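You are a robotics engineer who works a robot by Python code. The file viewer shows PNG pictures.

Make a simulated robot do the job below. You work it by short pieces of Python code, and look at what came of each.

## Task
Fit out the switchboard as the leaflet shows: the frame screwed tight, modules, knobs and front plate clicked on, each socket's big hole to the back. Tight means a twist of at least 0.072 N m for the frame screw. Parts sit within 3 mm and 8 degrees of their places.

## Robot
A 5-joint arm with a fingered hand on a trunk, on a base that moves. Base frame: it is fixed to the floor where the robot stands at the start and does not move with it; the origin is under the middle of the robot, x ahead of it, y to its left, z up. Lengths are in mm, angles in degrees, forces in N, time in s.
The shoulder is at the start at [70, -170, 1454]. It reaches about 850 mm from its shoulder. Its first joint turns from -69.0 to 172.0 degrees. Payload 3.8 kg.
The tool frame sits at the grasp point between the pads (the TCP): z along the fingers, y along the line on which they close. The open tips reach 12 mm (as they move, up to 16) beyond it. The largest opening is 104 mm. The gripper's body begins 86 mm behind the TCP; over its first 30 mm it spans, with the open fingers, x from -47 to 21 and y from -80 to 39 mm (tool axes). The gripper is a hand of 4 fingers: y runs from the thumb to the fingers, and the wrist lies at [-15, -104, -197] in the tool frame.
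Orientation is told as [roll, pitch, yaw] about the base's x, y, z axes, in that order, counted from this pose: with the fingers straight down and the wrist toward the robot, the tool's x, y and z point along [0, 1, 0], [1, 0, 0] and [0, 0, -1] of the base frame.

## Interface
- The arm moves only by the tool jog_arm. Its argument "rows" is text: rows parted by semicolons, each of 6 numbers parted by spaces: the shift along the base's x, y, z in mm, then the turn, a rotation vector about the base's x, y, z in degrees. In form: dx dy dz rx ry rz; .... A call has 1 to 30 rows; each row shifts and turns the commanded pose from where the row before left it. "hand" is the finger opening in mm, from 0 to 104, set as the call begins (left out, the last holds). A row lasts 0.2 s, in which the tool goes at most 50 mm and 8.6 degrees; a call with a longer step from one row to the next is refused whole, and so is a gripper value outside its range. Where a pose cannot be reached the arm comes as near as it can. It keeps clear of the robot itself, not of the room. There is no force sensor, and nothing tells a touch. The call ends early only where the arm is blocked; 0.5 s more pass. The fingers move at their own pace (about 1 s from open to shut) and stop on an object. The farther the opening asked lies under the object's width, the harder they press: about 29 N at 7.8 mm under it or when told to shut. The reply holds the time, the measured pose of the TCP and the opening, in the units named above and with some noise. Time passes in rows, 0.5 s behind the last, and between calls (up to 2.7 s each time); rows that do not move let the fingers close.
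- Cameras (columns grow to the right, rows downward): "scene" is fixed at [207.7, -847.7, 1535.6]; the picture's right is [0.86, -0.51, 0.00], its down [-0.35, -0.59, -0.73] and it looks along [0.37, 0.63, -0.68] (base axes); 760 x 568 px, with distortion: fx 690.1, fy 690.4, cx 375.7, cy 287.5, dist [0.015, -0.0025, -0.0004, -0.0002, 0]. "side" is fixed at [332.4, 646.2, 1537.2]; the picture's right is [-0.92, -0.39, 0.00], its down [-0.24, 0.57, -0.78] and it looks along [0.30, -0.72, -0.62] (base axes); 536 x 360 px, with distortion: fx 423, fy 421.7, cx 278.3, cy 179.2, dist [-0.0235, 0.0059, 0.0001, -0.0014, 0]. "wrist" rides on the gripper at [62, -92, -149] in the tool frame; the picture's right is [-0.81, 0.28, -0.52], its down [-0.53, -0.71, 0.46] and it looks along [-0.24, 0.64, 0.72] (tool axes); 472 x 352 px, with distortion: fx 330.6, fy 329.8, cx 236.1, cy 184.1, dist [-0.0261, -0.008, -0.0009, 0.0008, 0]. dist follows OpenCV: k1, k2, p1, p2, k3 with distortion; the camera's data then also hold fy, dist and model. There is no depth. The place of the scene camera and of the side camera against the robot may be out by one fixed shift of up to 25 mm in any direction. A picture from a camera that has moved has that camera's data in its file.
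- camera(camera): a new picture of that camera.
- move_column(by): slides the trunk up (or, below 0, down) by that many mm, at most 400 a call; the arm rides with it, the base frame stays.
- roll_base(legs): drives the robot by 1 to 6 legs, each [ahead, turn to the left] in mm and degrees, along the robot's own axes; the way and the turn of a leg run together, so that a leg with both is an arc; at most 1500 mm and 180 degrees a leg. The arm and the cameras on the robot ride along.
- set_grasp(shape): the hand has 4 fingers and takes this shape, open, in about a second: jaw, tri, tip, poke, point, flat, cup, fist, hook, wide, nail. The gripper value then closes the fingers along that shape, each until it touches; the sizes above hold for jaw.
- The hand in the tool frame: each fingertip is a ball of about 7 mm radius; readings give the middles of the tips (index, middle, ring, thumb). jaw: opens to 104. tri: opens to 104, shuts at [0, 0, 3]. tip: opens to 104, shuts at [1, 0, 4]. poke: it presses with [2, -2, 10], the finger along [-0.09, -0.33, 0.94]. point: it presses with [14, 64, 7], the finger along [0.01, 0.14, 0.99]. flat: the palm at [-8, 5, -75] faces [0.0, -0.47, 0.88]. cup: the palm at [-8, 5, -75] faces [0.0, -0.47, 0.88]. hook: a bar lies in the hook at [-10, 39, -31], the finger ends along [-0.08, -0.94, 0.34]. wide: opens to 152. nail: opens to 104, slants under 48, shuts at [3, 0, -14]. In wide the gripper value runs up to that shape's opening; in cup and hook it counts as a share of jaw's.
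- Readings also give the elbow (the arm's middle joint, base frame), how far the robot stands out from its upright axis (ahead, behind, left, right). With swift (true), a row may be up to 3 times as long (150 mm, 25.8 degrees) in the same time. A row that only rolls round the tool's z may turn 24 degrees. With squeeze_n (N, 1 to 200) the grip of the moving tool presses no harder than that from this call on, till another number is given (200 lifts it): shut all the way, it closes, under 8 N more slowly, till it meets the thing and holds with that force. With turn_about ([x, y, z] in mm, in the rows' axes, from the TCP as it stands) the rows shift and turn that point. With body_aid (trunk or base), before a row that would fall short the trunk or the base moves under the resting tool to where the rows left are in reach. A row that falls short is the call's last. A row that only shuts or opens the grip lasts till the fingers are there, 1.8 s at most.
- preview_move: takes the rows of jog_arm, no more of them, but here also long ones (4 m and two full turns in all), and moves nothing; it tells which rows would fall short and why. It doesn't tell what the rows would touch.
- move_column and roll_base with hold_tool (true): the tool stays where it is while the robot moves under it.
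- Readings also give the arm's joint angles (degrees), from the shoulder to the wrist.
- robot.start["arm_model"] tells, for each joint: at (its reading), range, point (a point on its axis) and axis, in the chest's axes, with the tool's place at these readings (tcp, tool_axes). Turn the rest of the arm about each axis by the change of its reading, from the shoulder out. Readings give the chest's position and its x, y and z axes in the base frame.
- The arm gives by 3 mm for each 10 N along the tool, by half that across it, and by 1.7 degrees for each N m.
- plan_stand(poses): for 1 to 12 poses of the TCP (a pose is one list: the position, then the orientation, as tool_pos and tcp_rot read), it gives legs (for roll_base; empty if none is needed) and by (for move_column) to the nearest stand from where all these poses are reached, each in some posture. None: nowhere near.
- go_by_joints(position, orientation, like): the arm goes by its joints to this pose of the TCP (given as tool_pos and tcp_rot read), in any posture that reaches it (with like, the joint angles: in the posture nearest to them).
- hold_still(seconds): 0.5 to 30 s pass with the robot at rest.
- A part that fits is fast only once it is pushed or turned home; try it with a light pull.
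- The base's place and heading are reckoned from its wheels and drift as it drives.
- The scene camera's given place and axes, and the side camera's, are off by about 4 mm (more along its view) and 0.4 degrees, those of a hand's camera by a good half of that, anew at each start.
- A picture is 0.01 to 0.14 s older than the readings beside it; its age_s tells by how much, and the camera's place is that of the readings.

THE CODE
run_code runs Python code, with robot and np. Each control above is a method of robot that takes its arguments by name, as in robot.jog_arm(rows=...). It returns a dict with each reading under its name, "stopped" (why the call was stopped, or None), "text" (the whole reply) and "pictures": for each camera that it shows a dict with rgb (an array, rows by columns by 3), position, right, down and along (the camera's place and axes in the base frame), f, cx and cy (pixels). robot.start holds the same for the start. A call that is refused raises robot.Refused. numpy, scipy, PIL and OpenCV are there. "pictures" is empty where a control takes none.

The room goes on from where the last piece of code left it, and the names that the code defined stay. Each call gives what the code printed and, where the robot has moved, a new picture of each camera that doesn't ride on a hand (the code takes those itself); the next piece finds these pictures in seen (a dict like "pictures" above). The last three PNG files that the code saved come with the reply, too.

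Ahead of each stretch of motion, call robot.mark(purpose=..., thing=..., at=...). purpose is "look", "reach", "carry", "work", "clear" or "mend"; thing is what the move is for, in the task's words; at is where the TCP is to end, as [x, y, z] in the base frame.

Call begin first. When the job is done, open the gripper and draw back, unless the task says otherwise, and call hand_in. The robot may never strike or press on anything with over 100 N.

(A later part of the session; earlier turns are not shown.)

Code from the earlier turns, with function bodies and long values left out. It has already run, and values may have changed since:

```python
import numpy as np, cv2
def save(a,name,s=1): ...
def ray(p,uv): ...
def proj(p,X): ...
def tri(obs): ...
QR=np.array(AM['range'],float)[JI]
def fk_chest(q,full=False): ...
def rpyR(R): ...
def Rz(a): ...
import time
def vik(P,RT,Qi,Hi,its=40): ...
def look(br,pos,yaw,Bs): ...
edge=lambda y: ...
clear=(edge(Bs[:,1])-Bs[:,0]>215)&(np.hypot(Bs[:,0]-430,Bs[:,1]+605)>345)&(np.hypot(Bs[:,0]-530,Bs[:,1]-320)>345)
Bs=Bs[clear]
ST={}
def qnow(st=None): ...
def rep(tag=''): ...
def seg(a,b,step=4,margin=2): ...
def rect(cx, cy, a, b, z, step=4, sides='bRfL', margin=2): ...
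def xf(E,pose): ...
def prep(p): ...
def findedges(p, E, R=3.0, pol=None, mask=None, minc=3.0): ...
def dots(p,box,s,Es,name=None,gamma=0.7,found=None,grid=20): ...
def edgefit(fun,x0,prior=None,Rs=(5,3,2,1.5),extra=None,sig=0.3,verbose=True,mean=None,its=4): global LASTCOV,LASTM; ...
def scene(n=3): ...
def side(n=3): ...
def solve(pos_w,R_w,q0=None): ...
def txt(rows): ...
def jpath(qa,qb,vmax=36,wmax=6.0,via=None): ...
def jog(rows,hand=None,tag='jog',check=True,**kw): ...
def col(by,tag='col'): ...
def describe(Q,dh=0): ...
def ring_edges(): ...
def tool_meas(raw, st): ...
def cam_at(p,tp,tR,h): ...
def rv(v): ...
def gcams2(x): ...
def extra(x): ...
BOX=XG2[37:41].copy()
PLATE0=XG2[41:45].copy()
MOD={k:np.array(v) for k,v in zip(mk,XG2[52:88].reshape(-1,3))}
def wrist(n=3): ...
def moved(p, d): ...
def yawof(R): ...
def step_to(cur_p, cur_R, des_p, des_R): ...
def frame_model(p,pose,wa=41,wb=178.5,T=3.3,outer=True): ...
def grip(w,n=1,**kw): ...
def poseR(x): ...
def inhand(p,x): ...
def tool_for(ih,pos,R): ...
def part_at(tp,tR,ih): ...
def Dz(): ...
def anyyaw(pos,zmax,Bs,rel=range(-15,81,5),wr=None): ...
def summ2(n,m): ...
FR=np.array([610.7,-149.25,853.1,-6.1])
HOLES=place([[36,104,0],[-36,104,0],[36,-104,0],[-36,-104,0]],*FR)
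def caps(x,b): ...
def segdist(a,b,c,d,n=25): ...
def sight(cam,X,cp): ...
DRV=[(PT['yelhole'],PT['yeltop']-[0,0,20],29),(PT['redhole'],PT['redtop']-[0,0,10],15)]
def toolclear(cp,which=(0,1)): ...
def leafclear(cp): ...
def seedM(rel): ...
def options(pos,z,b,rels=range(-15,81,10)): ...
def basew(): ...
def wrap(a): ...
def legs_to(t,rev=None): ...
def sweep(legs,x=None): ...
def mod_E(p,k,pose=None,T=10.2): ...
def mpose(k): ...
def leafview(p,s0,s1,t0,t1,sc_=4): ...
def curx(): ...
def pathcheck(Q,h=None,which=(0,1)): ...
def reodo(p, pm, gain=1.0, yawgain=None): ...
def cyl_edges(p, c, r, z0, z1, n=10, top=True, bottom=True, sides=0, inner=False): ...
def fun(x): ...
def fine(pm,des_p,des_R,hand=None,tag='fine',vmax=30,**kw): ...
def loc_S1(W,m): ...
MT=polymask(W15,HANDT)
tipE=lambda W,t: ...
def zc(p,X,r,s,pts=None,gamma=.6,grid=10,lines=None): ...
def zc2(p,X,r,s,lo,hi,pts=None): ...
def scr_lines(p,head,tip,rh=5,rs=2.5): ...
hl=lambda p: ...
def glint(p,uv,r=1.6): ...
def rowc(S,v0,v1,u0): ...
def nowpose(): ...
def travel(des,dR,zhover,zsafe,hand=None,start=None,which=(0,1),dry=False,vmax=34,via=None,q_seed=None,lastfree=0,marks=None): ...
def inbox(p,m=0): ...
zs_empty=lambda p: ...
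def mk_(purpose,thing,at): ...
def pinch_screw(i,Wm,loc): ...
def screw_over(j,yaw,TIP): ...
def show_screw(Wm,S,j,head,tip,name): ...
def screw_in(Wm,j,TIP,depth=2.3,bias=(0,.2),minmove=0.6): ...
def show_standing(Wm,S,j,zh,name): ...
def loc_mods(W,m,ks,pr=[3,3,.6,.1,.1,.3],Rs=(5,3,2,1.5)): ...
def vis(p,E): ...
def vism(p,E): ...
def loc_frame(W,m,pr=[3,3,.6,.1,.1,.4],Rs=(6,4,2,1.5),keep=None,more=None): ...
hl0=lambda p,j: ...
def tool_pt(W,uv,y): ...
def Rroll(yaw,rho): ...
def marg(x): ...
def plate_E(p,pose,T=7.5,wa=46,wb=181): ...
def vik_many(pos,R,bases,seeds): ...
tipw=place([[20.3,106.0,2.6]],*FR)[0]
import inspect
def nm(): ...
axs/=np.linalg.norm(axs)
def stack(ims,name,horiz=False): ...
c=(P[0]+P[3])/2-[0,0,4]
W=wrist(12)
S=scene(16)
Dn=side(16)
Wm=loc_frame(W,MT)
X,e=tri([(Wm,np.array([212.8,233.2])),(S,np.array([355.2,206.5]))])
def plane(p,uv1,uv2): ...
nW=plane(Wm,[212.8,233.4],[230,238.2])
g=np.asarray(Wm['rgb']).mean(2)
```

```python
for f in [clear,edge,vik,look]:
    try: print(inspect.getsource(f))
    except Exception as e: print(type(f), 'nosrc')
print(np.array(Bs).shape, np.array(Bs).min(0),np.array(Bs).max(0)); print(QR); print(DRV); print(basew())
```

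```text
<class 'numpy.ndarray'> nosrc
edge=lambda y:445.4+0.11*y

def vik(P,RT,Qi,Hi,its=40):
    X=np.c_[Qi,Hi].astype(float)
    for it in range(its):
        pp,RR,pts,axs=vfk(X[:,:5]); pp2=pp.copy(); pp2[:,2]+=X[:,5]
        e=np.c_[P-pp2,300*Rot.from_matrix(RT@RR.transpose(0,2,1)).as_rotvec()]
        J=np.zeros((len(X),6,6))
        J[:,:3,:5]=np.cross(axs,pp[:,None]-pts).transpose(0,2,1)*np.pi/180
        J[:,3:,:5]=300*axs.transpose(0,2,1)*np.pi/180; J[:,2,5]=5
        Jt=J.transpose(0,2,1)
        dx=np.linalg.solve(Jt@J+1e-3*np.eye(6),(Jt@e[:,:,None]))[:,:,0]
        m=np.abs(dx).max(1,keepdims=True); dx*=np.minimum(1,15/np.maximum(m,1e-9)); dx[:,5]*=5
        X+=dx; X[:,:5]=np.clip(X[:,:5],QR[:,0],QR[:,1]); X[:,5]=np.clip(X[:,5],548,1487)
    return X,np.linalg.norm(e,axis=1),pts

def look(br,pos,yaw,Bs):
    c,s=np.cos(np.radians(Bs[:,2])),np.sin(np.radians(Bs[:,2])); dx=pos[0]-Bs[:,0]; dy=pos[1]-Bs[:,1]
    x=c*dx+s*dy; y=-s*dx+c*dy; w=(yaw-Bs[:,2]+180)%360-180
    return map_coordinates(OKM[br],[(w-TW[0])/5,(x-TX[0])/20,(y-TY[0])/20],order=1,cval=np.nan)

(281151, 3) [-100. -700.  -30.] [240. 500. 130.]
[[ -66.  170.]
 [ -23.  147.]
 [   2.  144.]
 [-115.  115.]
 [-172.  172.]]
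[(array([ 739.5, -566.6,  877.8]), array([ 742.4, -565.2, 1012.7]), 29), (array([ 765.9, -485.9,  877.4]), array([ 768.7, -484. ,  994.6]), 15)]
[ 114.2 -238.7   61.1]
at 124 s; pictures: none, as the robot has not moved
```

```python
def boxd(P,c,half,yaw):
    q=(P-c)@Rz(yaw); d=np.abs(q)-half
    return np.linalg.norm(np.maximum(d,0),axis=-1)+np.minimum(d.max(-1),0)
TWID={'S1':45,'S2':45,'blue':45,'orange':45}
def obstacles(mods=True):
    O=[('table',np.array([445.4+350,-38,783]),np.array([350,700,20]),-6.3),('box',np.array([BOX[0],BOX[1],834]),np.array([80,120,19.1]),BOX[3]),('board',np.array([BOX[0],BOX[1],809]),np.array([100,140,6]),BOX[3]),
       ('plate',np.array([PLATE0[0],PLATE0[1],817]),np.array([83,123,14]),PLATE0[3]),('rails',np.array([570,170,811]),np.array([75,75,8]),0)]
    if mods:
        for k,m in MOD.items(): O.append((k,np.array([m[0],m[1],821+(5 if k in('blue','orange') else 0)]),np.array([22.5,TWID.get(k,22)/2,15+(5 if k in('blue','orange') else 0)]),m[2]))
    return O
def capclear(cp,O,skip=()):
    best=(1e9,'','')
    for n,a,b,r in cp:
        if n in skip: continue
        P=a+np.linspace(0,1,8)[:,None]*(b-a)
        for on,c,h,y in O:
            d=boxd(P,c,h,y).min()-r
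            if d<best[0]: best=(d,n,on)
    return best
AX=np.array([.93,-.09,.35]); AX/=np.linalg.norm(AX); TIPN=np.array([16.4,-3.2,-5.7])
def Rup(yaw,less=0,a=AX):
    # tool pose with the screw axis a pointing down (rolled 'less' degrees short), closing direction at about yaw
    rho=-np.degrees(np.arctan2(a[0],a[2]))+less
    R=Rroll(yaw,rho); d=Rroll(yaw,rho-less)@a
    ax=np.cross(d,[0,0,-1]); ang=np.degrees(np.arcsin(np.linalg.norm(ax)))
    return (rv(ax/np.linalg.norm(ax)*ang) if ang>1e-6 else np.eye(3))@R
print(Rup(79)@AX, rpyR(Rup(79)))
gx,gy,gh=np.meshgrid(np.arange(-100,241,40),np.arange(-620,421,40),np.arange(-20,121,15),indexing='ij'); GB=np.c_[gx.ravel(),gy.ravel(),gh.ravel()].astype(float)
GB=GB[(np.hypot(GB[:,0]-430,GB[:,1]+605)>350)&(np.hypot(GB[:,0]-525,GB[:,1]-315)>350)&(GB[:,0]<edge(GB[:,1])-200)]
print(len(GB)); O=obstacles()
t0=time.time(); RES=[]
seeds2=[np.array([-50,90,120,-100,57.]),np.array([-17,27,95,1,-55.]),np.array([-40,60,100,40,0.]),np.array([-30,80,100,90,150.])]
for j in (0,1):
    for yaw in range(0,140,15):
        R=Rup(yaw,3); pos=HOLES[j]-R@TIPN
        B=GB[np.hypot(GB[:,0]-pos[0],GB[:,1]-pos[1])<900]
        for X,ok,zz in vik_many(pos,R,B,seeds2[:2]):
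            for i in np.where(ok)[0]: RES.append((j,yaw,B[i],X[i]))
    print(j,len(RES),time.time()-t0)
```

```text
[-0. -0. -1.] [-69.4  -5.2  79. ]
2060
0 2440 19.256741523742676
1 4662 39.02619028091431
at 124 s; pictures: none, as the robot has not moved
```

```python
b0=basew(); out=[]
for j,yaw,b,x in RES:
    cost=np.hypot(*(b[:2]-b0[:2]))+4*abs(b[2]-b0[2])
    if cost>420: continue
    cp=caps(x,b); cc=capclear(cp,O,skip=('fing','thumb','column','hand')); lc=leafclear(cp); tc=toolclear(cp)
    if cc[0]>5 and lc[0]>15 and tc[0]>15: out.append((cost,j,yaw,b,x,cc,lc,tc))
out.sort(key=lambda t:t[0])
print(len(out))
for o in out[:40]: print('%.0f'%o[0],o[1],o[2],o[3],np.round(o[4]),'mg %.0f'%marg(o[4]),'%.0f %s %s'%o[5],'leaf %.0f'%o[6][0],'tool %.0f'%o[7][0])
print(qnow())
```

```text
1061
48 1 105 [ 100. -220.   55.] [ -18.   14.   78.   15.  -57. 1437.] mg 37 25 wrist box leaf 201 tool 354
50 1 105 [ 100. -260.   55.] [ -18.   14.   92.    0.  -58. 1377.] mg 37 25 wrist box leaf 201 tool 351
58 1 105 [ 140. -260.   55.] [ -20.    8.   89.    5.  -63. 1402.] mg 31 25 wrist box leaf 201 tool 351
82 1 105 [  60. -220.   55.] [ -17.   20.   83.    9.  -51. 1403.] mg 43 25 wrist box leaf 201 tool 354
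83 1 105 [  60. -260.   55.] [ -17.   22.  101.   -9.  -50. 1322.] mg 43 25 wrist box leaf 201 tool 348
93 0 60 [  60. -220.   70.] [ -31.   92.  136. -103.   46. 1071.] mg 8 21 wrist box leaf 132 tool 193
94 1 105 [ 180. -260.   55.] [ -26.    3.  102.   -1.  -68. 1364.] mg 26 25 wrist box leaf 201 tool 350
110 1 90 [ 100. -260.   40.] [ -10.   -7.   94.   -9.  -78. 1348.] mg 16 32 wrist box leaf 206 tool 406
118 1 90 [ 140. -260.   40.] [ -12.  -10.   81.    5.  -81. 1410.] mg 13 32 wrist box leaf 206 tool 406
120 0 75 [  20. -220.   55.] [ -45.  131.  129.  -77.   75. 1054.] mg 15 21 wrist box leaf 137 tool 308
120 1 105 [  20. -220.   55.] [ -17.   27.   89.    3.  -44. 1357.] mg 49 25 wrist box leaf 201 tool 353
121 0 60 [ 100. -260.   85.] [ -56.   94.  131. -110.   73. 1159.] mg 5 21 wrist box leaf 132 tool 274
132 0 60 [  20. -220.   70.] [ -40.   97.  127.  -94.   56. 1104.] mg 17 21 wrist box leaf 132 tool 249
132 1 105 [ 220. -220.   55.] [ -36.    2.  110.    0.  -70. 1346.] mg 25 25 wrist box leaf 201 tool 350
135 1 105 [  20. -180.   55.] [ -17.   26.   76.   16.  -45. 1411.] mg 49 25 wrist box leaf 201 tool 354
147 0 45 [  20. -180.   70.] [ -24.   82.  127. -107.   39. 1085.] mg 8 21 wrist box leaf 127 tool 238
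148 0 75 [  20. -300.   70.] [ -41.  111.  124.  -80.   62. 1080.] mg 20 21 wrist box leaf 137 tool 248
153 0 45 [  60. -220.   85.] [ -46.   80.  121. -110.   64. 1183.] mg 5 21 wrist box leaf 127 tool 273
154 0 60 [  60. -260.   85.] [ -60.   96.  122. -101.   78. 1186.] mg 6 21 wrist box leaf 132 tool 312
159 0 60 [ 100. -300.   85.] [ -39.   87.  132. -111.   55. 1117.] mg 4 21 wrist box leaf 132 tool 201
160 0 75 [ -20. -220.   55.] [ -40.  126.  122.  -68.   69. 1038.] mg 21 21 wrist box leaf 137 tool 311
160 1 105 [ -20. -220.   55.] [ -16.   37.   96.   -5.  -34. 1294.] mg 48 25 wrist box leaf 201 tool 350
171 1 105 [ -20. -180.   55.] [ -16.   33.   81.   11.  -38. 1367.] mg 50 25 wrist box leaf 201 tool 354
171 0 60 [ -20. -220.   70.] [ -43.  100.  118.  -85.   61. 1121.] mg 23 21 wrist box leaf 132 tool 291
171 1 60 [ -20. -220.   70.] [ -26.   88.  135. -101.   40. 1062.] mg 9 41 wrist box leaf 198 tool 249
172 0 45 [  20. -140.   70.] [ -43.   89.  124. -102.   60. 1144.] mg 13 21 wrist box leaf 127 tool 286
174 1 90 [ 180. -300.   40.] [ -13.  -18.   84.    4.  -90. 1391.] mg 5 32 wrist box leaf 206 tool 406
175 0 45 [  60. -180.   85.] [ -57.   82.  121. -107.   75. 1208.] mg 8 21 wrist box leaf 127 tool 316
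177 0 60 [  60. -300.   85.] [ -45.   90.  123. -101.   62. 1149.] mg 14 21 wrist box leaf 132 tool 244
179 0 45 [ 100. -220.  100.] [ -61.   70.  116. -110.   81. 1248.] mg 5 21 wrist box leaf 127 tool 332
181 0 45 [ 100. -260.  100.] [ -53.   69.  115. -111.   73. 1241.] mg 4 21 wrist box leaf 127 tool 301
182 0 45 [ -20. -180.   70.] [ -25.   82.  118.  -98.   40. 1100.] mg 17 21 wrist box leaf 127 tool 271
182 1 60 [ -20. -180.   70.] [ -60.  110.  129. -101.   80. 1152.] mg 6 41 wrist box leaf 198 tool 365
183 0 75 [ -20. -300.   70.] [ -26.   95.  119.  -71.   41. 1058.] mg 25 21 wrist box leaf 137 tool 223
184 1 90 [ 100. -140.   40.] [ -20.    8.   91.    4.  -64. 1398.] mg 31 32 wrist box leaf 206 tool 406
185 0 45 [  60. -100.   70.] [ -59.   96.  130. -109.   77. 1170.] mg 6 21 wrist box leaf 127 tool 322
186 1 90 [ 140. -140.   40.] [ -25.    4.   95.    5.  -68. 1394.] mg 27 32 wrist box leaf 206 tool 406
191 1 105 [ -20. -140.   55.] [ -16.   32.   69.   22.  -39. 1407.] mg 50 25 wrist box leaf 201 tool 354
192 0 45 [  20. -220.   85.] [ -46.   80.  112. -101.   64. 1200.] mg 14 21 wrist box leaf 127 tool 303
192 0 45 [  20. -260.   85.] [ -35.   78.  113. -103.   53. 1168.] mg 12 21 wrist box leaf 127 tool 267
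[-50.4 108.5 104.8   1.7  98.3]
at 124 s; pictures: none, as the robot has not moved
```

```python
reodo(W,Wm)
b0=basew()
for yaw in (95,100,103,106,110,115):
    R=Rup(yaw,0); pos=HOLES[1]-R@TIPN; x,e=solve(pos,R,[-18,14,85,8,-58]); cp=caps(x,b0)
    print(yaw,np.round(x),'e %.1f'%e,'mg %.0f'%marg(x),capclear(cp,O,skip=('fing','thumb','column','hand')),capclear([c_ for c_ in cp if c_[0]=='cam'],O), 'elbow',np.round(cp[2][2]),'wrist',np.round(cp[3][2]))
```

```text
95 [115.   8.  73. -41. -76. 669.] e 595.3 mg 31 (np.float64(-59.898262521746176), 'upper', 'table') (np.float64(239.5356794770223), 'cam', 'box') elbow [479. -28. 840.] wrist [ 485.  -49. 1124.]
100 [  78.    8.    2.  115.  -71. 1487.] e 975.7 mg 0 (np.float64(460.9302406390756), 'chest', 'table') (np.float64(550.3237489685973), 'cam', 'plate') elbow [ 501.    9. 1446.] wrist [ 669.  226. 1367.]
103 [  48.    9.    2.  115.  -67. 1487.] e 656.7 mg 0 (np.float64(198.91689179327534), 'fore', 'plate') (np.float64(234.38968547603952), 'cam', 'plate') elbow [ 472.  -51. 1283.] wrist [ 605.   97. 1079.]
106 [  19.   10.    2.   72.  -64. 1487.] e 124.4 mg 0 (np.float64(-7.091038438480286), 'cam', 'board') (np.float64(-7.091038438480286), 'cam', 'board') elbow [ 412. -170. 1179.] wrist [ 489. -132.  907.]
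110 [  -7.   12.   43.   41.  -61. 1487.] e 28.0 mg 35 (np.float64(-5.944839528007577), 'wrist', 'box') (np.float64(-2.102546643037954), 'cam', 'table') elbow [ 354. -305. 1154.] wrist [ 465. -203.  912.]
115 [ -23.   20.   82.   19.  -55. 1415.] e 0.0 mg 43 (np.float64(14.47709046387449), 'cam', 'box') (np.float64(14.47709046387449), 'cam', 'box') elbow [ 349. -401. 1109.] wrist [ 480. -213.  940.]
at 124 s; pictures: none, as the robot has not moved
```

```python
for yaw,less in ((113,0),(114,2),(115,2),(115,4),(116,2),(118,2)):
    R=Rup(yaw,less); pos=HOLES[1]-R@TIPN; x,e=solve(pos,R,[-18,14,85,8,-58]); cp=caps(x,b0)
    print(yaw,less,np.round(x),'e %.1f'%e,'mg %.0f'%marg(x),capclear(cp,O,skip=('fing','thumb','column','hand','cam')),capclear([c_ for c_ in cp if c_[0]=='cam'],O),np.round(cp[-1][1]))
R=Rup(115,2); pos=HOLES[1]+[0,0,20]-R@TIPN; xb,e=solve(pos,R,[-18,14,85,8,-58]); xa,_=solve(Wm['tp'],Wm['tR'])
Q,rows=jpath(xa[:5],xb[:5],vmax=30); print(len(rows),xa,xb)
for q in Q:
    x=np.r_[q,xb[5]]; cp=caps(x,b0); p,Rr=fk_chest(q); p=Rz(b0[2])@p+[b0[0],b0[1],xb[5]]; a=Rz(b0[2])@Rr@AX
    print(np.round(p),np.round(a,2),'%.0f %s %s'%capclear(cp,O,skip=('column',)),'leaf %.0f'%leafclear(cp)[0],'tool %.0f'%toolclear(cp)[0])
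```

```text
113 0 [ -19.   16.   70.   25.  -57. 1452.] e 0.0 mg 39 (np.float64(18.494003581860177), 'wrist', 'box') (np.float64(19.794805720703764), 'cam', 'box') [ 483. -183.  853.]
114 2 [ -23.   20.   83.   16.  -53. 1417.] e 0.0 mg 43 (np.float64(20.804853529785618), 'wrist', 'box') (np.float64(16.900631393651835), 'cam', 'box') [ 486. -185.  858.]
115 2 [ -25.   21.   87.   14.  -52. 1400.] e 0.0 mg 41 (np.float64(20.552674347987235), 'wrist', 'box') (np.float64(14.246265980098727), 'cam', 'box') [ 488. -187.  858.]
115 4 [ -27.   24.   93.    9.  -49. 1384.] e 0.0 mg 39 (np.float64(23.283274488410925), 'wrist', 'box') (np.float64(14.575730600689255), 'cam', 'box') [ 489. -187.  863.]
116 2 [ -26.   23.   91.   12.  -50. 1385.] e 0.0 mg 40 (np.float64(20.329024231752996), 'wrist', 'box') (np.float64(11.570346529665507), 'cam', 'box') [ 491. -188.  858.]
118 2 [ -29.   27.   97.    9.  -48. 1360.] e 0.0 mg 37 (np.float64(19.97400639699319), 'wrist', 'box') (np.float64(6.1617677950741445), 'cam', 'box') [ 496. -191.  858.]
21 [ -50.3  108.6  104.5    2.1   98.5 1227.9] [ -24.9   21.5   87.3   13.7  -51.7 1419.9]
[ 658.  -49. 1046.] [-1.   0.1 -0.2] 185 fing box leaf 229 tool 346
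[ 663.  -54. 1044.] [-1.   0.1 -0.3] 183 fing box leaf 224 tool 336
[ 669.  -59. 1040.] [-0.9  0.1 -0.3] 180 thumb box leaf 218 tool 324
[ 675.  -65. 1036.] [-0.9  0.  -0.3] 175 thumb box leaf 212 tool 311
[ 681.  -72. 1031.] [-0.9  0.  -0.4] 169 thumb box leaf 203 tool 296
[ 687.  -79. 1024.] [-0.9  0.  -0.4] 161 thumb box leaf 194 tool 280
[ 691.  -85. 1016.] [-0.9 -0.  -0.5] 153 thumb box leaf 185 tool 263
[ 695.  -91. 1007.] [-0.8 -0.  -0.6] 143 thumb box leaf 176 tool 247
[696. -97. 997.] [-0.8 -0.  -0.6] 132 thumb box leaf 169 tool 231
[ 696. -101.  986.] [-0.7 -0.  -0.7] 120 thumb box leaf 162 tool 218
[ 694. -103.  975.] [-0.7 -0.  -0.7] 108 thumb box leaf 158 tool 207
[ 691. -104.  963.] [-0.6 -0.  -0.8] 96 thumb box leaf 154 tool 200
[ 685. -103.  951.] [-0.6 -0.  -0.8] 84 thumb box leaf 153 tool 197
[ 678. -100.  940.] [-0.5 -0.  -0.9] 72 thumb box leaf 154 tool 200
[669. -95. 929.] [-0.4 -0.  -0.9] 61 thumb box leaf 156 tool 207
[659. -89. 919.] [-0.3 -0.  -0.9] 50 thumb box leaf 160 tool 218
[648. -81. 910.] [-0.3 -0.  -1. ] 42 thumb box leaf 166 tool 233
[637. -72. 903.] [-0.2 -0.  -1. ] 34 thumb box leaf 173 tool 250
[626. -63. 897.] [-0.2 -0.  -1. ] 25 cam box leaf 181 tool 267
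[615. -53. 892.] [-0.1 -0.  -1. ] 19 cam box leaf 189 tool 284
[604. -44. 889.] [-0.1 -0.  -1. ] 18 cam box leaf 198 tool 300
[596. -35. 886.] [-0. -0. -1.] 18 thumb box leaf 206 tool 315
at 124 s; pictures: none, as the robot has not moved
```

```python
R=Rup(114,1); pos=HOLES[1]+[0,0,20]-R@TIPN; xb,e=solve(pos,R,[-18,14,85,8,-58]); xa,_=solve(Wm['tp'],Wm['tR'])
Q,rows=jpath(xa[:5],xb[:5],vmax=30); print(len(rows),xb,e)
r=robot.preview_move(rows=txt(rows)); print(r['text'][:500])
```

```text
21 [ -22.1   18.8   79.8   19.   -54.5 1444.8] 0.0005194133596364089
every row is in reach
fingertips at the last pose, as now bent (base frame): [[578.0, -28.0, 671.0], [554.0, -53.0, 697.0], [554.0, -57.0, 714.0], [585.0, -45.0, 672.0]]
at 124 s; pictures: scene, side
```

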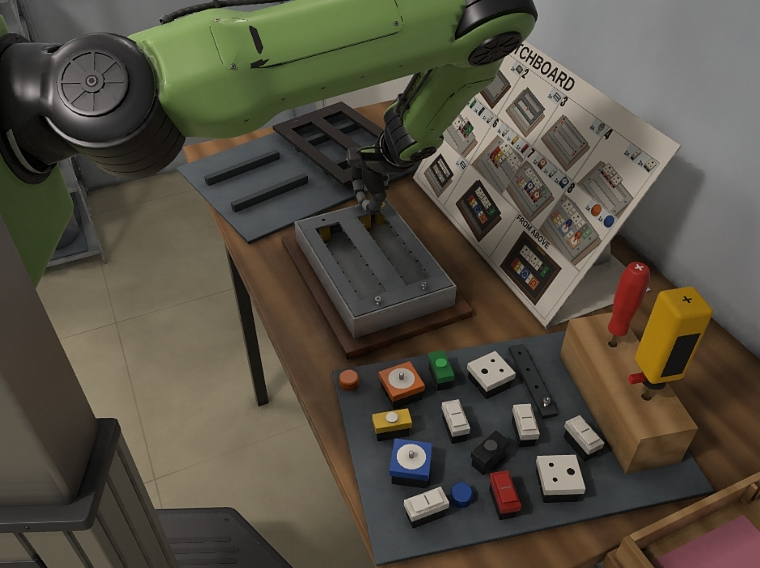

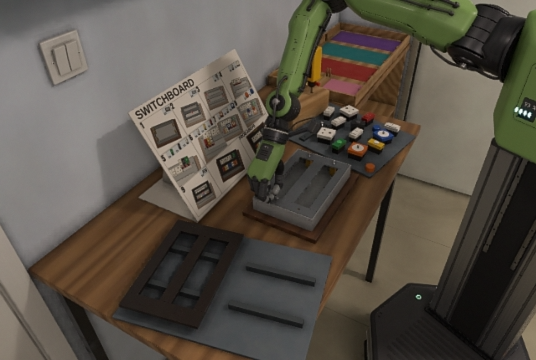

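```python
robot.mark(**mk_('carry','frame screw',pos-[0,0,21]))
col(xb[5]+4-xa[5]); rep('up'); print(ST['fingertips'])
W=wrist(6); S=scene(8); Dn=side(8)
c=tipE(W,[[9,-3,-9]])[0]; hd,tp=tipE(W,[TIPN-15.2*AX,TIPN])
stack([zc(W,c,24,14,[tp],gamma=.55,grid=5),zc(S,c,14,23,[tp],gamma=.7),zc(Dn,c,14,23,[tp],gamma=.7)],nm(),True)
```

```text
up t 126.9 tcp [656.0, -40.5, 1073.9] [6.4, 0.2, 79.4] gap 2.3 q [-50.4 108.5 104.8   1.6  98.3] h 1449.0 base [ 113.5 -234.8   61.5] model err [ 1.9  0.5 -0.2] [0.05, 0.03, -0.0] 
[[3.6, 6.6, -13.0], [-9.6, -2.9, -54.2], [-24.6, -5.8, -60.7], [1.9, -12.8, -15.2]]
at 127 s; pictures: scene, side, v011.png
```

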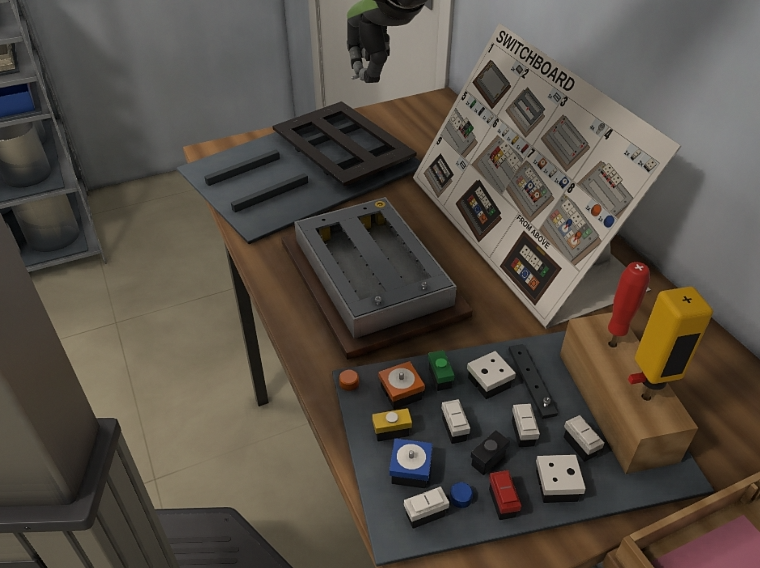

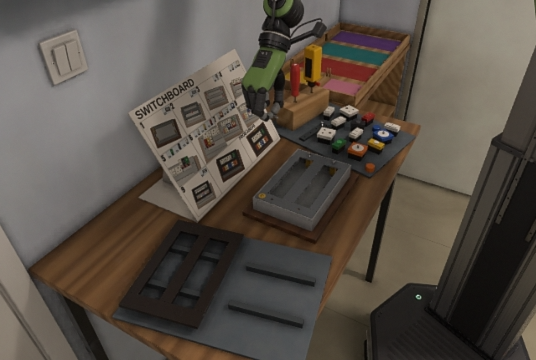

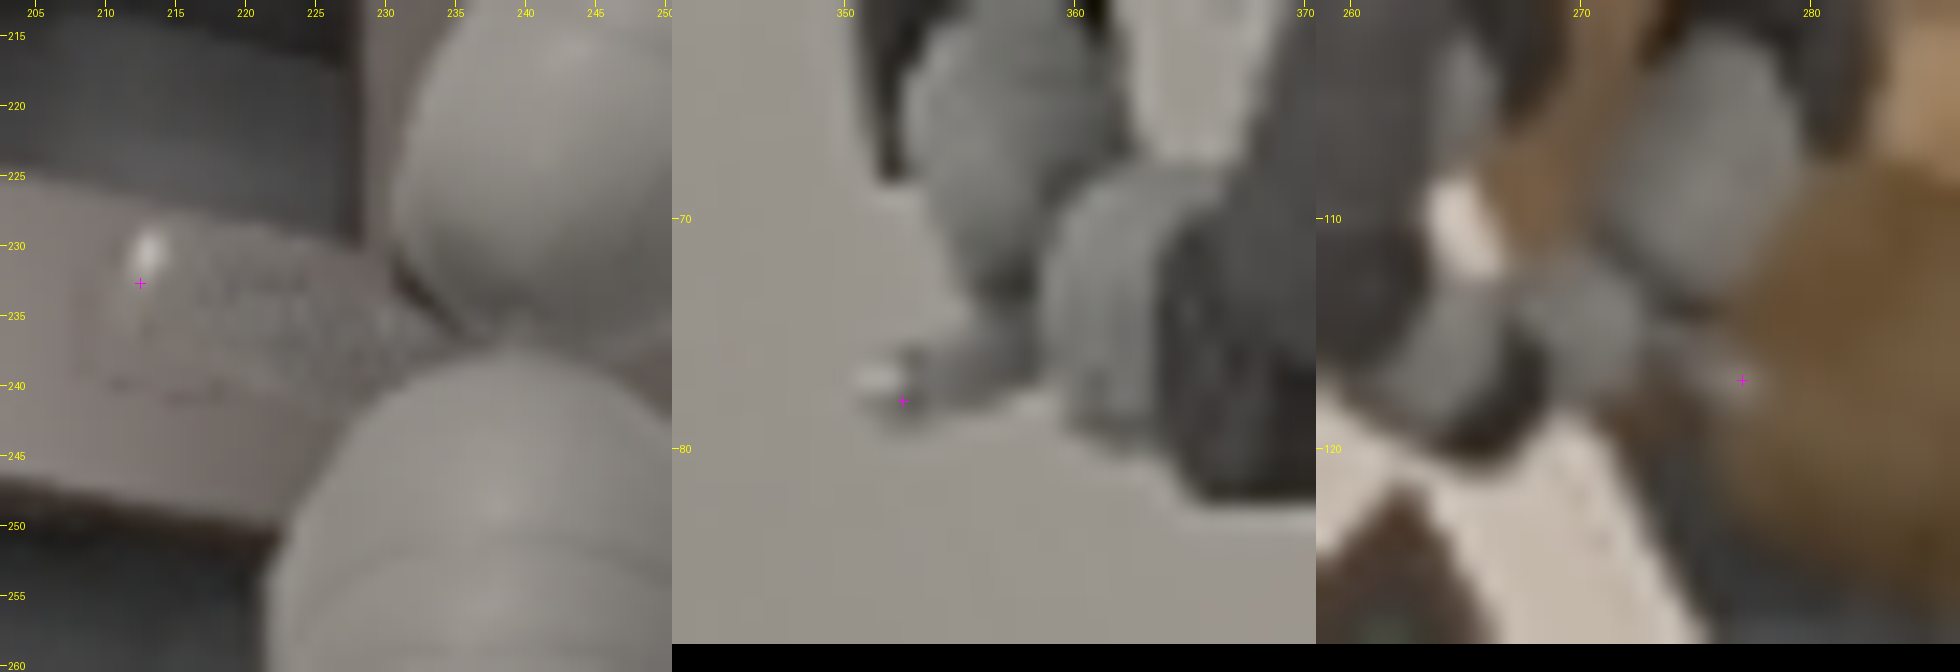

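```python
S=scene(16); Dn=side(16)
g=np.asarray(S['rgb']).mean(2); print(np.round(g[72:82,348:361]).astype(int))
g=np.asarray(Dn['rgb']); g=g[...,2]-0.5*g[...,0]; print(np.round(g[112:121,271:281]).astype(int))
X,e=tri([(W,np.array([213.2,232.9])),(S,np.array([351.3,77.6])),(Dn,np.array([277.1,117.2]))]); print(X,e,W['tR'].T@(X-W['tp']))
nW=plane(W,[213.2,233.0],[230,238.0])
for sl in (.2,.3,.4):
    nS=plane(S,[351.3,77.6],[357.3,77.6-6*sl]); a=np.cross(nW,nS); a/=np.linalg.norm(a); a=W['tR'].T@a; a*=np.sign(a[0]); print('S',sl,np.round(a*100))
for sl in (.5,.6,.7):
    nD=plane(Dn,[277.1,117.2],[274.1,117.2-3*sl]); a=np.cross(nW,nD); a/=np.linalg.norm(a); a=W['tR'].T@a; a*=np.sign(a[0]); print('D',sl,np.round(a*100))
print(proj(S,tp),proj(S,hd),proj(Dn,tp),proj(Dn,hd))
stack([zc(S,c,10,40,None,lines=scr_lines(S,hd,tp,4.8,2.5),gamma=.7,grid=5),zc(Dn,c,10,40,None,lines=scr_lines(Dn,hd,tp,4.8,2.5),gamma=.7,grid=5)],nm(),True)
```

```text
[[116 117 117 118 118 120 118  82  59  43  39  90  98]
 [116 116 117 117 118 120 120  90  47  32  32  94  90]
 [116 116 117 117 118 119 123 116  69  45  51  91  85]
 [116 116 117 118 119 117 112 100  77  59  52  82  82]
 [115 116 116 116 102  71  84  75  65  55  46  70  81]
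 [116 116 117 136 131  79  77  68  59  54  57  89  82]
 [116 116 116  99  83  60  77  71  72  96 127 120  83]
 [115 116 116 113  94  87 102 115 122 122 122 116  78]
 [115 116 115 117 116 118 120 119 118 118 118 120 120]
 [115 115 115 116 117 116 117 117 118 118 118 119 121]]
[[23 16 20 25 29 26 19  5 -3 -7]
 [36 30 19 17 19 16  8 -3 -7 -8]
 [38 37 20 11  6  4  0 -6 -8 -8]
 [35 35 24 24 16 11  1 -4 -7 -8]
 [32 27 16 17 21 19 11  1 -5 -6]
 [27 21 10 10 20 26 27 10 -2 -4]
 [13  8  4  3  7 15 16  7  0 -2]
 [10  0  2  3  3  7  5  1 -2 -2]
 [38  5  4  7  6  6  2 -2 -3 -3]]
[ 641.6  -48.5 1082. ] [array([-1.2, -1.6]), array([0.7, 0.1]), array([ 0., -0.])] [17.  -2.7 -5.8]
S 0.2 [ 96. -26.   0.]
S 0.3 [ 97. -20.  13.]
S 0.4 [ 96. -12.  27.]
D 0.5 [94. -8. 32.]
D 0.6 [92. -5. 39.]
D 0.7 [90. -1. 44.]
[[352.6  77.9]] [[362.2  73.3]] [[277.  117.1]] [[270.7 113.8]]
at 127 s; pictures: v012.png
```

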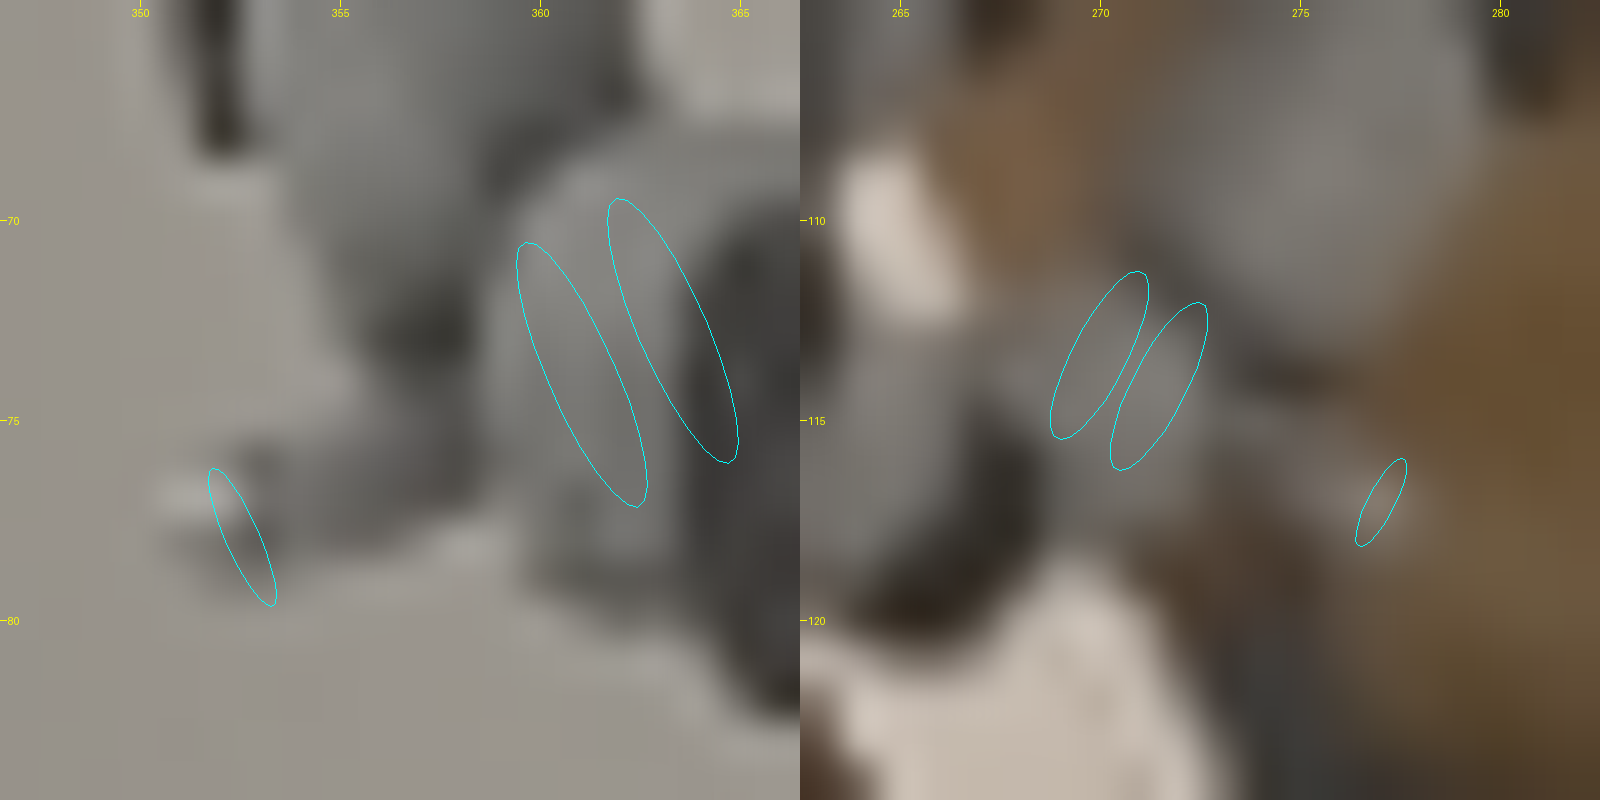

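```python
AX=np.array([.945,-.115,.30]); AX/=np.linalg.norm(AX); TIPN=np.array([16.6,-3.0,-5.8])
tp0,tR0=W['tp'],W['tR']; xa,_=solve(tp0,tR0)
for yaw in (114,116,118,120):
    R=Rup(yaw,0,AX); pos=HOLES[1]-R@TIPN; x,e=solve(pos,R,[-18,14,85,8,-58]); cp=caps(x,b0)
    print(yaw,np.round(x),'e %.1f'%e,'mg %.0f'%marg(x),capclear(cp,O,skip=('fing','thumb','column','hand','cam')),capclear([c_ for c_ in cp if c_[0]=='cam'],O),np.round(cp[-1][1]))
print(xa)
```

```text
114 [ -17.   16.   66.   32.  -59. 1454.] e 0.0 mg 39 (np.float64(13.188466085544235), 'wrist', 'box') (np.float64(11.600192096445575), 'cam', 'board') [ 484. -184.  843.]
116 [ -22.   19.   77.   26.  -56. 1419.] e 0.0 mg 42 (np.float64(12.375851398709322), 'wrist', 'box') (np.float64(8.550364764360097), 'cam', 'board') [ 489. -188.  843.]
118 [ -25.   22.   85.   21.  -54. 1390.] e 0.0 mg 41 (np.float64(11.696725175930226), 'wrist', 'box') (np.float64(6.108283291782357), 'cam', 'board') [ 494. -191.  843.]
120 [ -28.   25.   91.   18.  -52. 1367.] e 0.0 mg 38 (np.float64(11.17399730894136), 'wrist', 'box') (np.float64(1.7743753492856484), 'cam', 'box') [ 499. -194.  843.]
[ -50.4  108.6  104.5    2.    98.4 1448.7]
at 127 s; pictures: none, as the robot has not moved
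```

```python
R=Rup(114.6,2,AX); pos=HOLES[1]-R@TIPN; xb,e=solve(pos,R,[-18,14,85,8,-58]); print(xb,e,'hover',xa[5]-xb[5])
assert 14<xa[5]-xb[5]<40
Q,rows=jpath(xa[:5],xb[:5],vmax=30)
cl=[capclear(caps(np.r_[q,xa[5]],b0),O,skip=('column',)) for q in Q]; print(min(cl)); assert min(cl)[0]>8
r=jog(rows); rep('hover'); print(ST['fingertips'])
W=wrist(6); S=scene(12); Dn=side(12)
save(W,nm(),2)
c=tipE(W,[[14,-3,-7]])[0]; hd,tp=tipE(W,[TIPN-15.2*AX,TIPN]); print(tp-HOLES[1])
stack([zc(W,c,30,11,[tp,HOLES[1]],gamma=.55,grid=5),zc(S,c,20,16,[tp,HOLES[1]],gamma=.7),zc(Dn,c,16,20,[tp,HOLES[1]],gamma=.7)],nm(),True)
```

```text
[ -21.1   18.2   75.8   24.5  -55.4 1429.8] 0.0011037300866836022 hover 18.86941818591049
(np.float64(9.56853384121839), 'cam', 'box')
hover t 131.7 tcp [593.0, -28.2, 886.4] [-70.5, -7.0, 114.9] gap 2.3 q [-21.   18.   75.5  24.9 -55.4] h 1449.1 base [ 113.4 -235.1   61.5] model err [ 1.3 -0.3  0.3] [0.07, 0.05, 0.01] 
[[4.8, 5.9, -14.1], [-9.0, -4.5, -52.8], [-24.6, -5.8, -60.7], [1.9, -12.8, -15.2]]
[ 0.2  0.7 19. ]
at 132 s; pictures: scene, side, v013.png, v014.png
```

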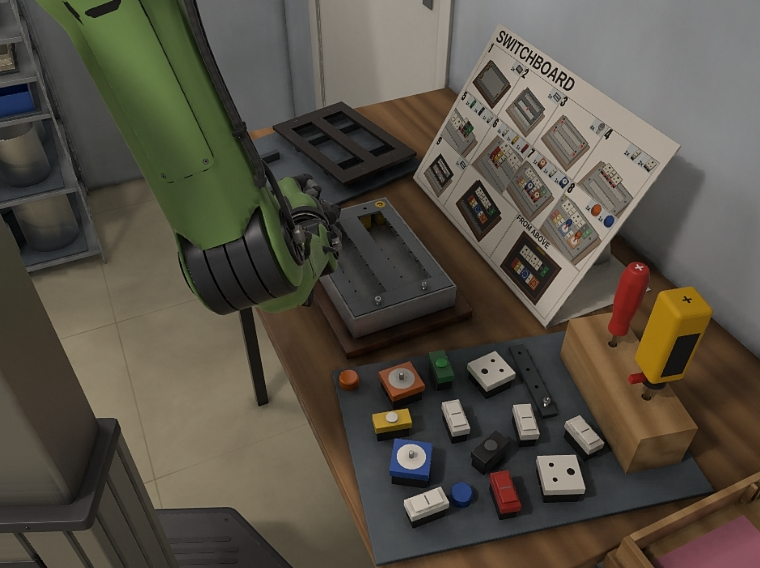

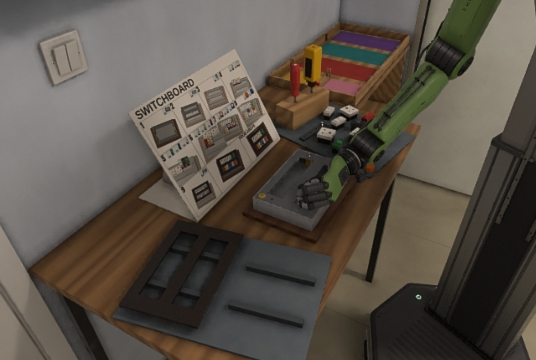

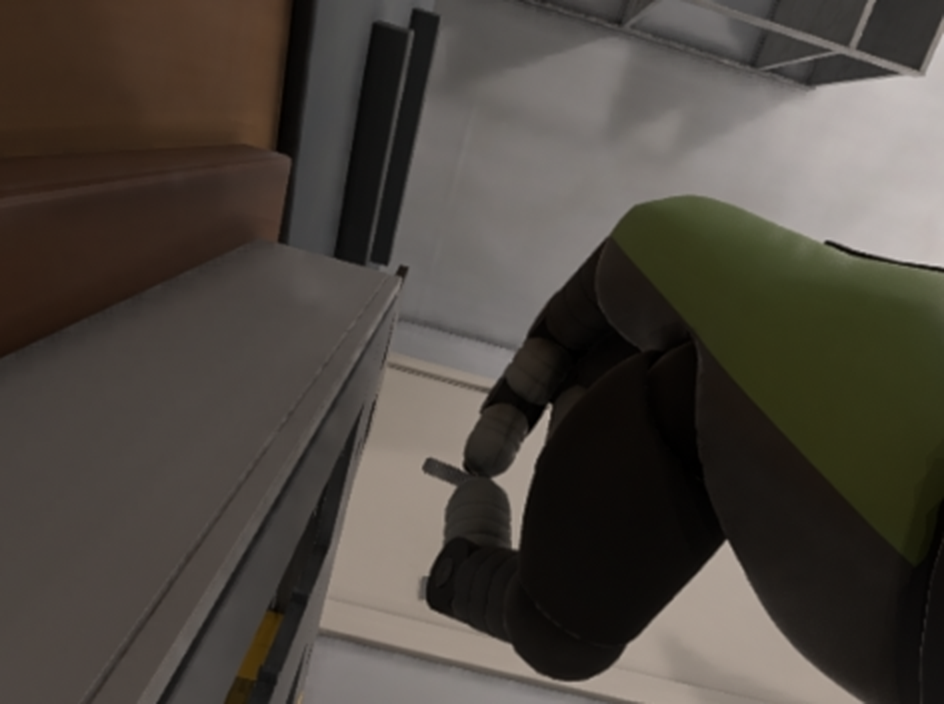

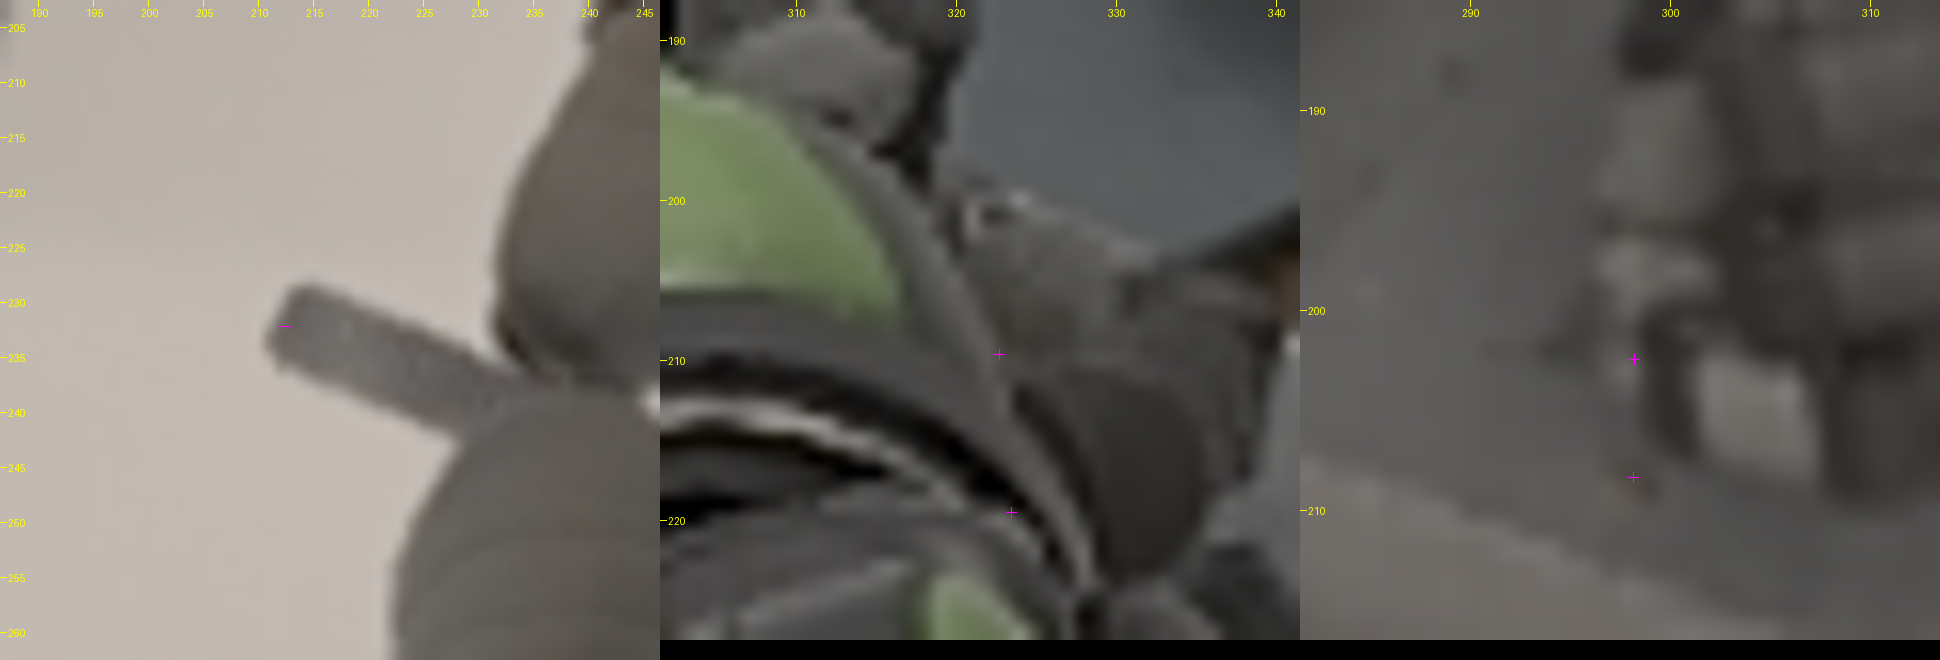

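```python
W=wrist(12)
g=np.asarray(W['rgb']).mean(2); bg=g[222:226,205:225].mean(); print(bg)
up=[];lo=[]
for u in range(215,229):
    colv=g[224:248,u]; fg=colv.min(); vv=np.arange(224,248); mid=(bg+np.median(np.sort(colv)[:6]))/2
    i=np.where(colv<mid)[0]; i0=i[0]; i1=i0
    while i1+1<len(colv) and colv[i1+1]<mid: i1+=1
    up.append((u,vv[i0]-(mid-colv[i0])/(colv[i0-1]-colv[i0])))
    if i1+1<len(colv) and u<227: lo.append((u,vv[i1]+(mid-colv[i1])/(colv[i1+1]-colv[i1])))
up=np.array(up);lo=np.array(lo); pu=np.polyfit(*up.T,1); pl_=np.polyfit(*lo.T,1); print(pu,pl_,'width px',(np.polyval(pl_,220)-np.polyval(pu,220))*np.cos(np.arctan(pu[0])))
pm=(pu+pl_)/2
nWt=W['tR'].T@plane(W,[213,np.polyval(pm,213)],[229,np.polyval(pm,229)])
for sl in (.25,.3,.35,.4):
    nS=tR0.T@plane(S,[351.3,77.6],[357.3,77.6-6*sl]); a=np.cross(nWt,nS); a/=np.linalg.norm(a); a*=np.sign(a[0]); print('S',sl,np.round(a*100),'world',np.round(W['tR']@a*100))
for sl in (.4,.5,.6,.7):
    nD=tR0.T@plane(Dn,[277.1,117.2],[274.1,117.2-3*sl]); a=np.cross(nWt,nD); a/=np.linalg.norm(a); a*=np.sign(a[0]); print('D',sl,np.round(a*100),'world',np.round(W['tR']@a*100))
print(np.round(g[226:240,207:218]).astype(int))
E=[vis(W,xf(rect(0,0,160,240,0,3),BOX)),vis(W,xf(rect(0,0,154,234,0,3),BOX)),vis(W,xf(rect(0,0,152,232,0,3),FR)),vis(W,xf(np.vstack([rect(-36,0,41,178.5,0,3),rect(36,0,41,178.5,0,3)]),FR))]
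vz=np.zeros((13,6)); vz[:,0]=-80; vz[:,1]=120; vz[:,2]=-np.arange(13)*3; vz[:,5]=1
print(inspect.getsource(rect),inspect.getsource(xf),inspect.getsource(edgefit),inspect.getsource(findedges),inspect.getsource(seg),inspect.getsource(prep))
E.append(xf(vz,BOX))
dots(W,(0,90,260,352),6,E,nm(),gamma=.5)
```

```text
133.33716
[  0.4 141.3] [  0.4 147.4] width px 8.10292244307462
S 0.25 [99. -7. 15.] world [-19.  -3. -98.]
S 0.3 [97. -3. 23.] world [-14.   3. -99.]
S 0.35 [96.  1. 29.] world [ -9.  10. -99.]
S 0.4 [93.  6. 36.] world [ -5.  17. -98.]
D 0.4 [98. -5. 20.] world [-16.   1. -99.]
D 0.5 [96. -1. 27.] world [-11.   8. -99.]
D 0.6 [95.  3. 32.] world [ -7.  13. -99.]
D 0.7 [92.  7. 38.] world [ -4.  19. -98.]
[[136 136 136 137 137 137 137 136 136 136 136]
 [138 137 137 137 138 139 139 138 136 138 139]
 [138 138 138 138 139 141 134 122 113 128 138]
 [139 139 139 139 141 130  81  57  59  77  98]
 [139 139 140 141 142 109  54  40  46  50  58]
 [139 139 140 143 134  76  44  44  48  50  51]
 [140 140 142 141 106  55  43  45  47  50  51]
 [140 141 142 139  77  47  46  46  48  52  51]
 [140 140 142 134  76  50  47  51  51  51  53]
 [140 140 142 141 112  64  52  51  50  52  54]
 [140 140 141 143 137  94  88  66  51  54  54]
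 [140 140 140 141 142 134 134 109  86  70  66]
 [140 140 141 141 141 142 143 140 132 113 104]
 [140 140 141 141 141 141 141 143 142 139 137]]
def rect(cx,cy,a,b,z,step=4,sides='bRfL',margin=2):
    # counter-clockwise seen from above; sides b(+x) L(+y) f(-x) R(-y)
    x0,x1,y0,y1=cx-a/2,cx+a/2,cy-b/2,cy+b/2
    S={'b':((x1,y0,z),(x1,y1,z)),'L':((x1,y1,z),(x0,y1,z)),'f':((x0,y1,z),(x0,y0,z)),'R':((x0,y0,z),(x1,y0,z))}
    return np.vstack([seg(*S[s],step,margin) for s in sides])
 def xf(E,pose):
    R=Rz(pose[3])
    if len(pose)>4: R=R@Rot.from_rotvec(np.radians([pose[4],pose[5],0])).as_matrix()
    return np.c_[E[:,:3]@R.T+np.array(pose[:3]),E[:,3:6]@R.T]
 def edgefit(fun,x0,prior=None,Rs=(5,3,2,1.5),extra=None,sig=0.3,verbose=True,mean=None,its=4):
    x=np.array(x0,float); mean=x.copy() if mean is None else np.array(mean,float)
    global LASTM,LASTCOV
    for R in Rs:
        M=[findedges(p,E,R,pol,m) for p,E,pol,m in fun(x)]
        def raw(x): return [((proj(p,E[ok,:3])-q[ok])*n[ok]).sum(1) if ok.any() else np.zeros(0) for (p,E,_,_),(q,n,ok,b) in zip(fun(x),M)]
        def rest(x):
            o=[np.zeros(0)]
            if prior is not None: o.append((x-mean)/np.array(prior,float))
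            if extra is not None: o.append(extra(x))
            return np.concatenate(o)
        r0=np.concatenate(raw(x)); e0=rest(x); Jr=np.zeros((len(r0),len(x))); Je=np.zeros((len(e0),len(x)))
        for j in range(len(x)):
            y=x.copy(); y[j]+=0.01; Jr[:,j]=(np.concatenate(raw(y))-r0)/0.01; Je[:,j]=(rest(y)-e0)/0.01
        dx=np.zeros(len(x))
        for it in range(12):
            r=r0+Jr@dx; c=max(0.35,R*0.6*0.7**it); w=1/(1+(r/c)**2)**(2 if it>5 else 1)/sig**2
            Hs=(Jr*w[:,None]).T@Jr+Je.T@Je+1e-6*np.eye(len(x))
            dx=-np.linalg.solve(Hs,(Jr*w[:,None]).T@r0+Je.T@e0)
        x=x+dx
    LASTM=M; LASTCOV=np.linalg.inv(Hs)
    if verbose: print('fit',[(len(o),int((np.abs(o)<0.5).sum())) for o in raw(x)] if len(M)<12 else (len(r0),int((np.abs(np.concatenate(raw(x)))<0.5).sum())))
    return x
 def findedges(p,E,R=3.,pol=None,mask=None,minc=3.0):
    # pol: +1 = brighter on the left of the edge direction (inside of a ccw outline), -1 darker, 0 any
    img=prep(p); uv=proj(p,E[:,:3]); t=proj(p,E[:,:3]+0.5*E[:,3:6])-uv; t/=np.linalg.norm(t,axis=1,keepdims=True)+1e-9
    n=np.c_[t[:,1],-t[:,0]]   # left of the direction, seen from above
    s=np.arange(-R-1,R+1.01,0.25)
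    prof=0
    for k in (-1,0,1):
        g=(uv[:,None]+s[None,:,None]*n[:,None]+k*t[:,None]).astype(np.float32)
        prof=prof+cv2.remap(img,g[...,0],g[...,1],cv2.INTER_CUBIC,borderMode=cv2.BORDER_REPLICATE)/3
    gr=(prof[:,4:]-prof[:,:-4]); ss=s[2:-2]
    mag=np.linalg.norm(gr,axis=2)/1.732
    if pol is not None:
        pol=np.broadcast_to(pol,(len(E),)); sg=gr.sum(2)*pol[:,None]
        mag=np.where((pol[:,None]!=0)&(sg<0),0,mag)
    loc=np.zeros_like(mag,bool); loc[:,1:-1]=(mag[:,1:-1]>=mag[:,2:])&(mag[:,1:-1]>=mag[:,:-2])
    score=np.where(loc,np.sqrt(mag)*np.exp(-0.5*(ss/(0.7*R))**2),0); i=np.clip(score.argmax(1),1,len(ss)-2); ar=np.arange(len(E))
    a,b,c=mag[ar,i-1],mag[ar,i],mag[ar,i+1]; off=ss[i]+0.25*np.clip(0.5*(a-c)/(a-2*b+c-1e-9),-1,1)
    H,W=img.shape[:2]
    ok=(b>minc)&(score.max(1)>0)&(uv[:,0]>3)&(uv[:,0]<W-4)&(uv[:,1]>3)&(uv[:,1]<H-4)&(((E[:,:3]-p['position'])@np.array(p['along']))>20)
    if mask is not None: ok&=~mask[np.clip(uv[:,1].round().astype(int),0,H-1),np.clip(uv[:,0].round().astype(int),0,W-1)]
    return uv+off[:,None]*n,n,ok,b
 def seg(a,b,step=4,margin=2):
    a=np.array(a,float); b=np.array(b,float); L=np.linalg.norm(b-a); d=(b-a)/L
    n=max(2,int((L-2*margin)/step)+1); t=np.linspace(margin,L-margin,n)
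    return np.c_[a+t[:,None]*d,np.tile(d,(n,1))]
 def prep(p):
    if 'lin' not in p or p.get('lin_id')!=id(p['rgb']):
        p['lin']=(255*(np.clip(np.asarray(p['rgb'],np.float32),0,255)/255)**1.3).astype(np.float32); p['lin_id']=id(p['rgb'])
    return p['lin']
at 132 s; pictures: v015.png
```

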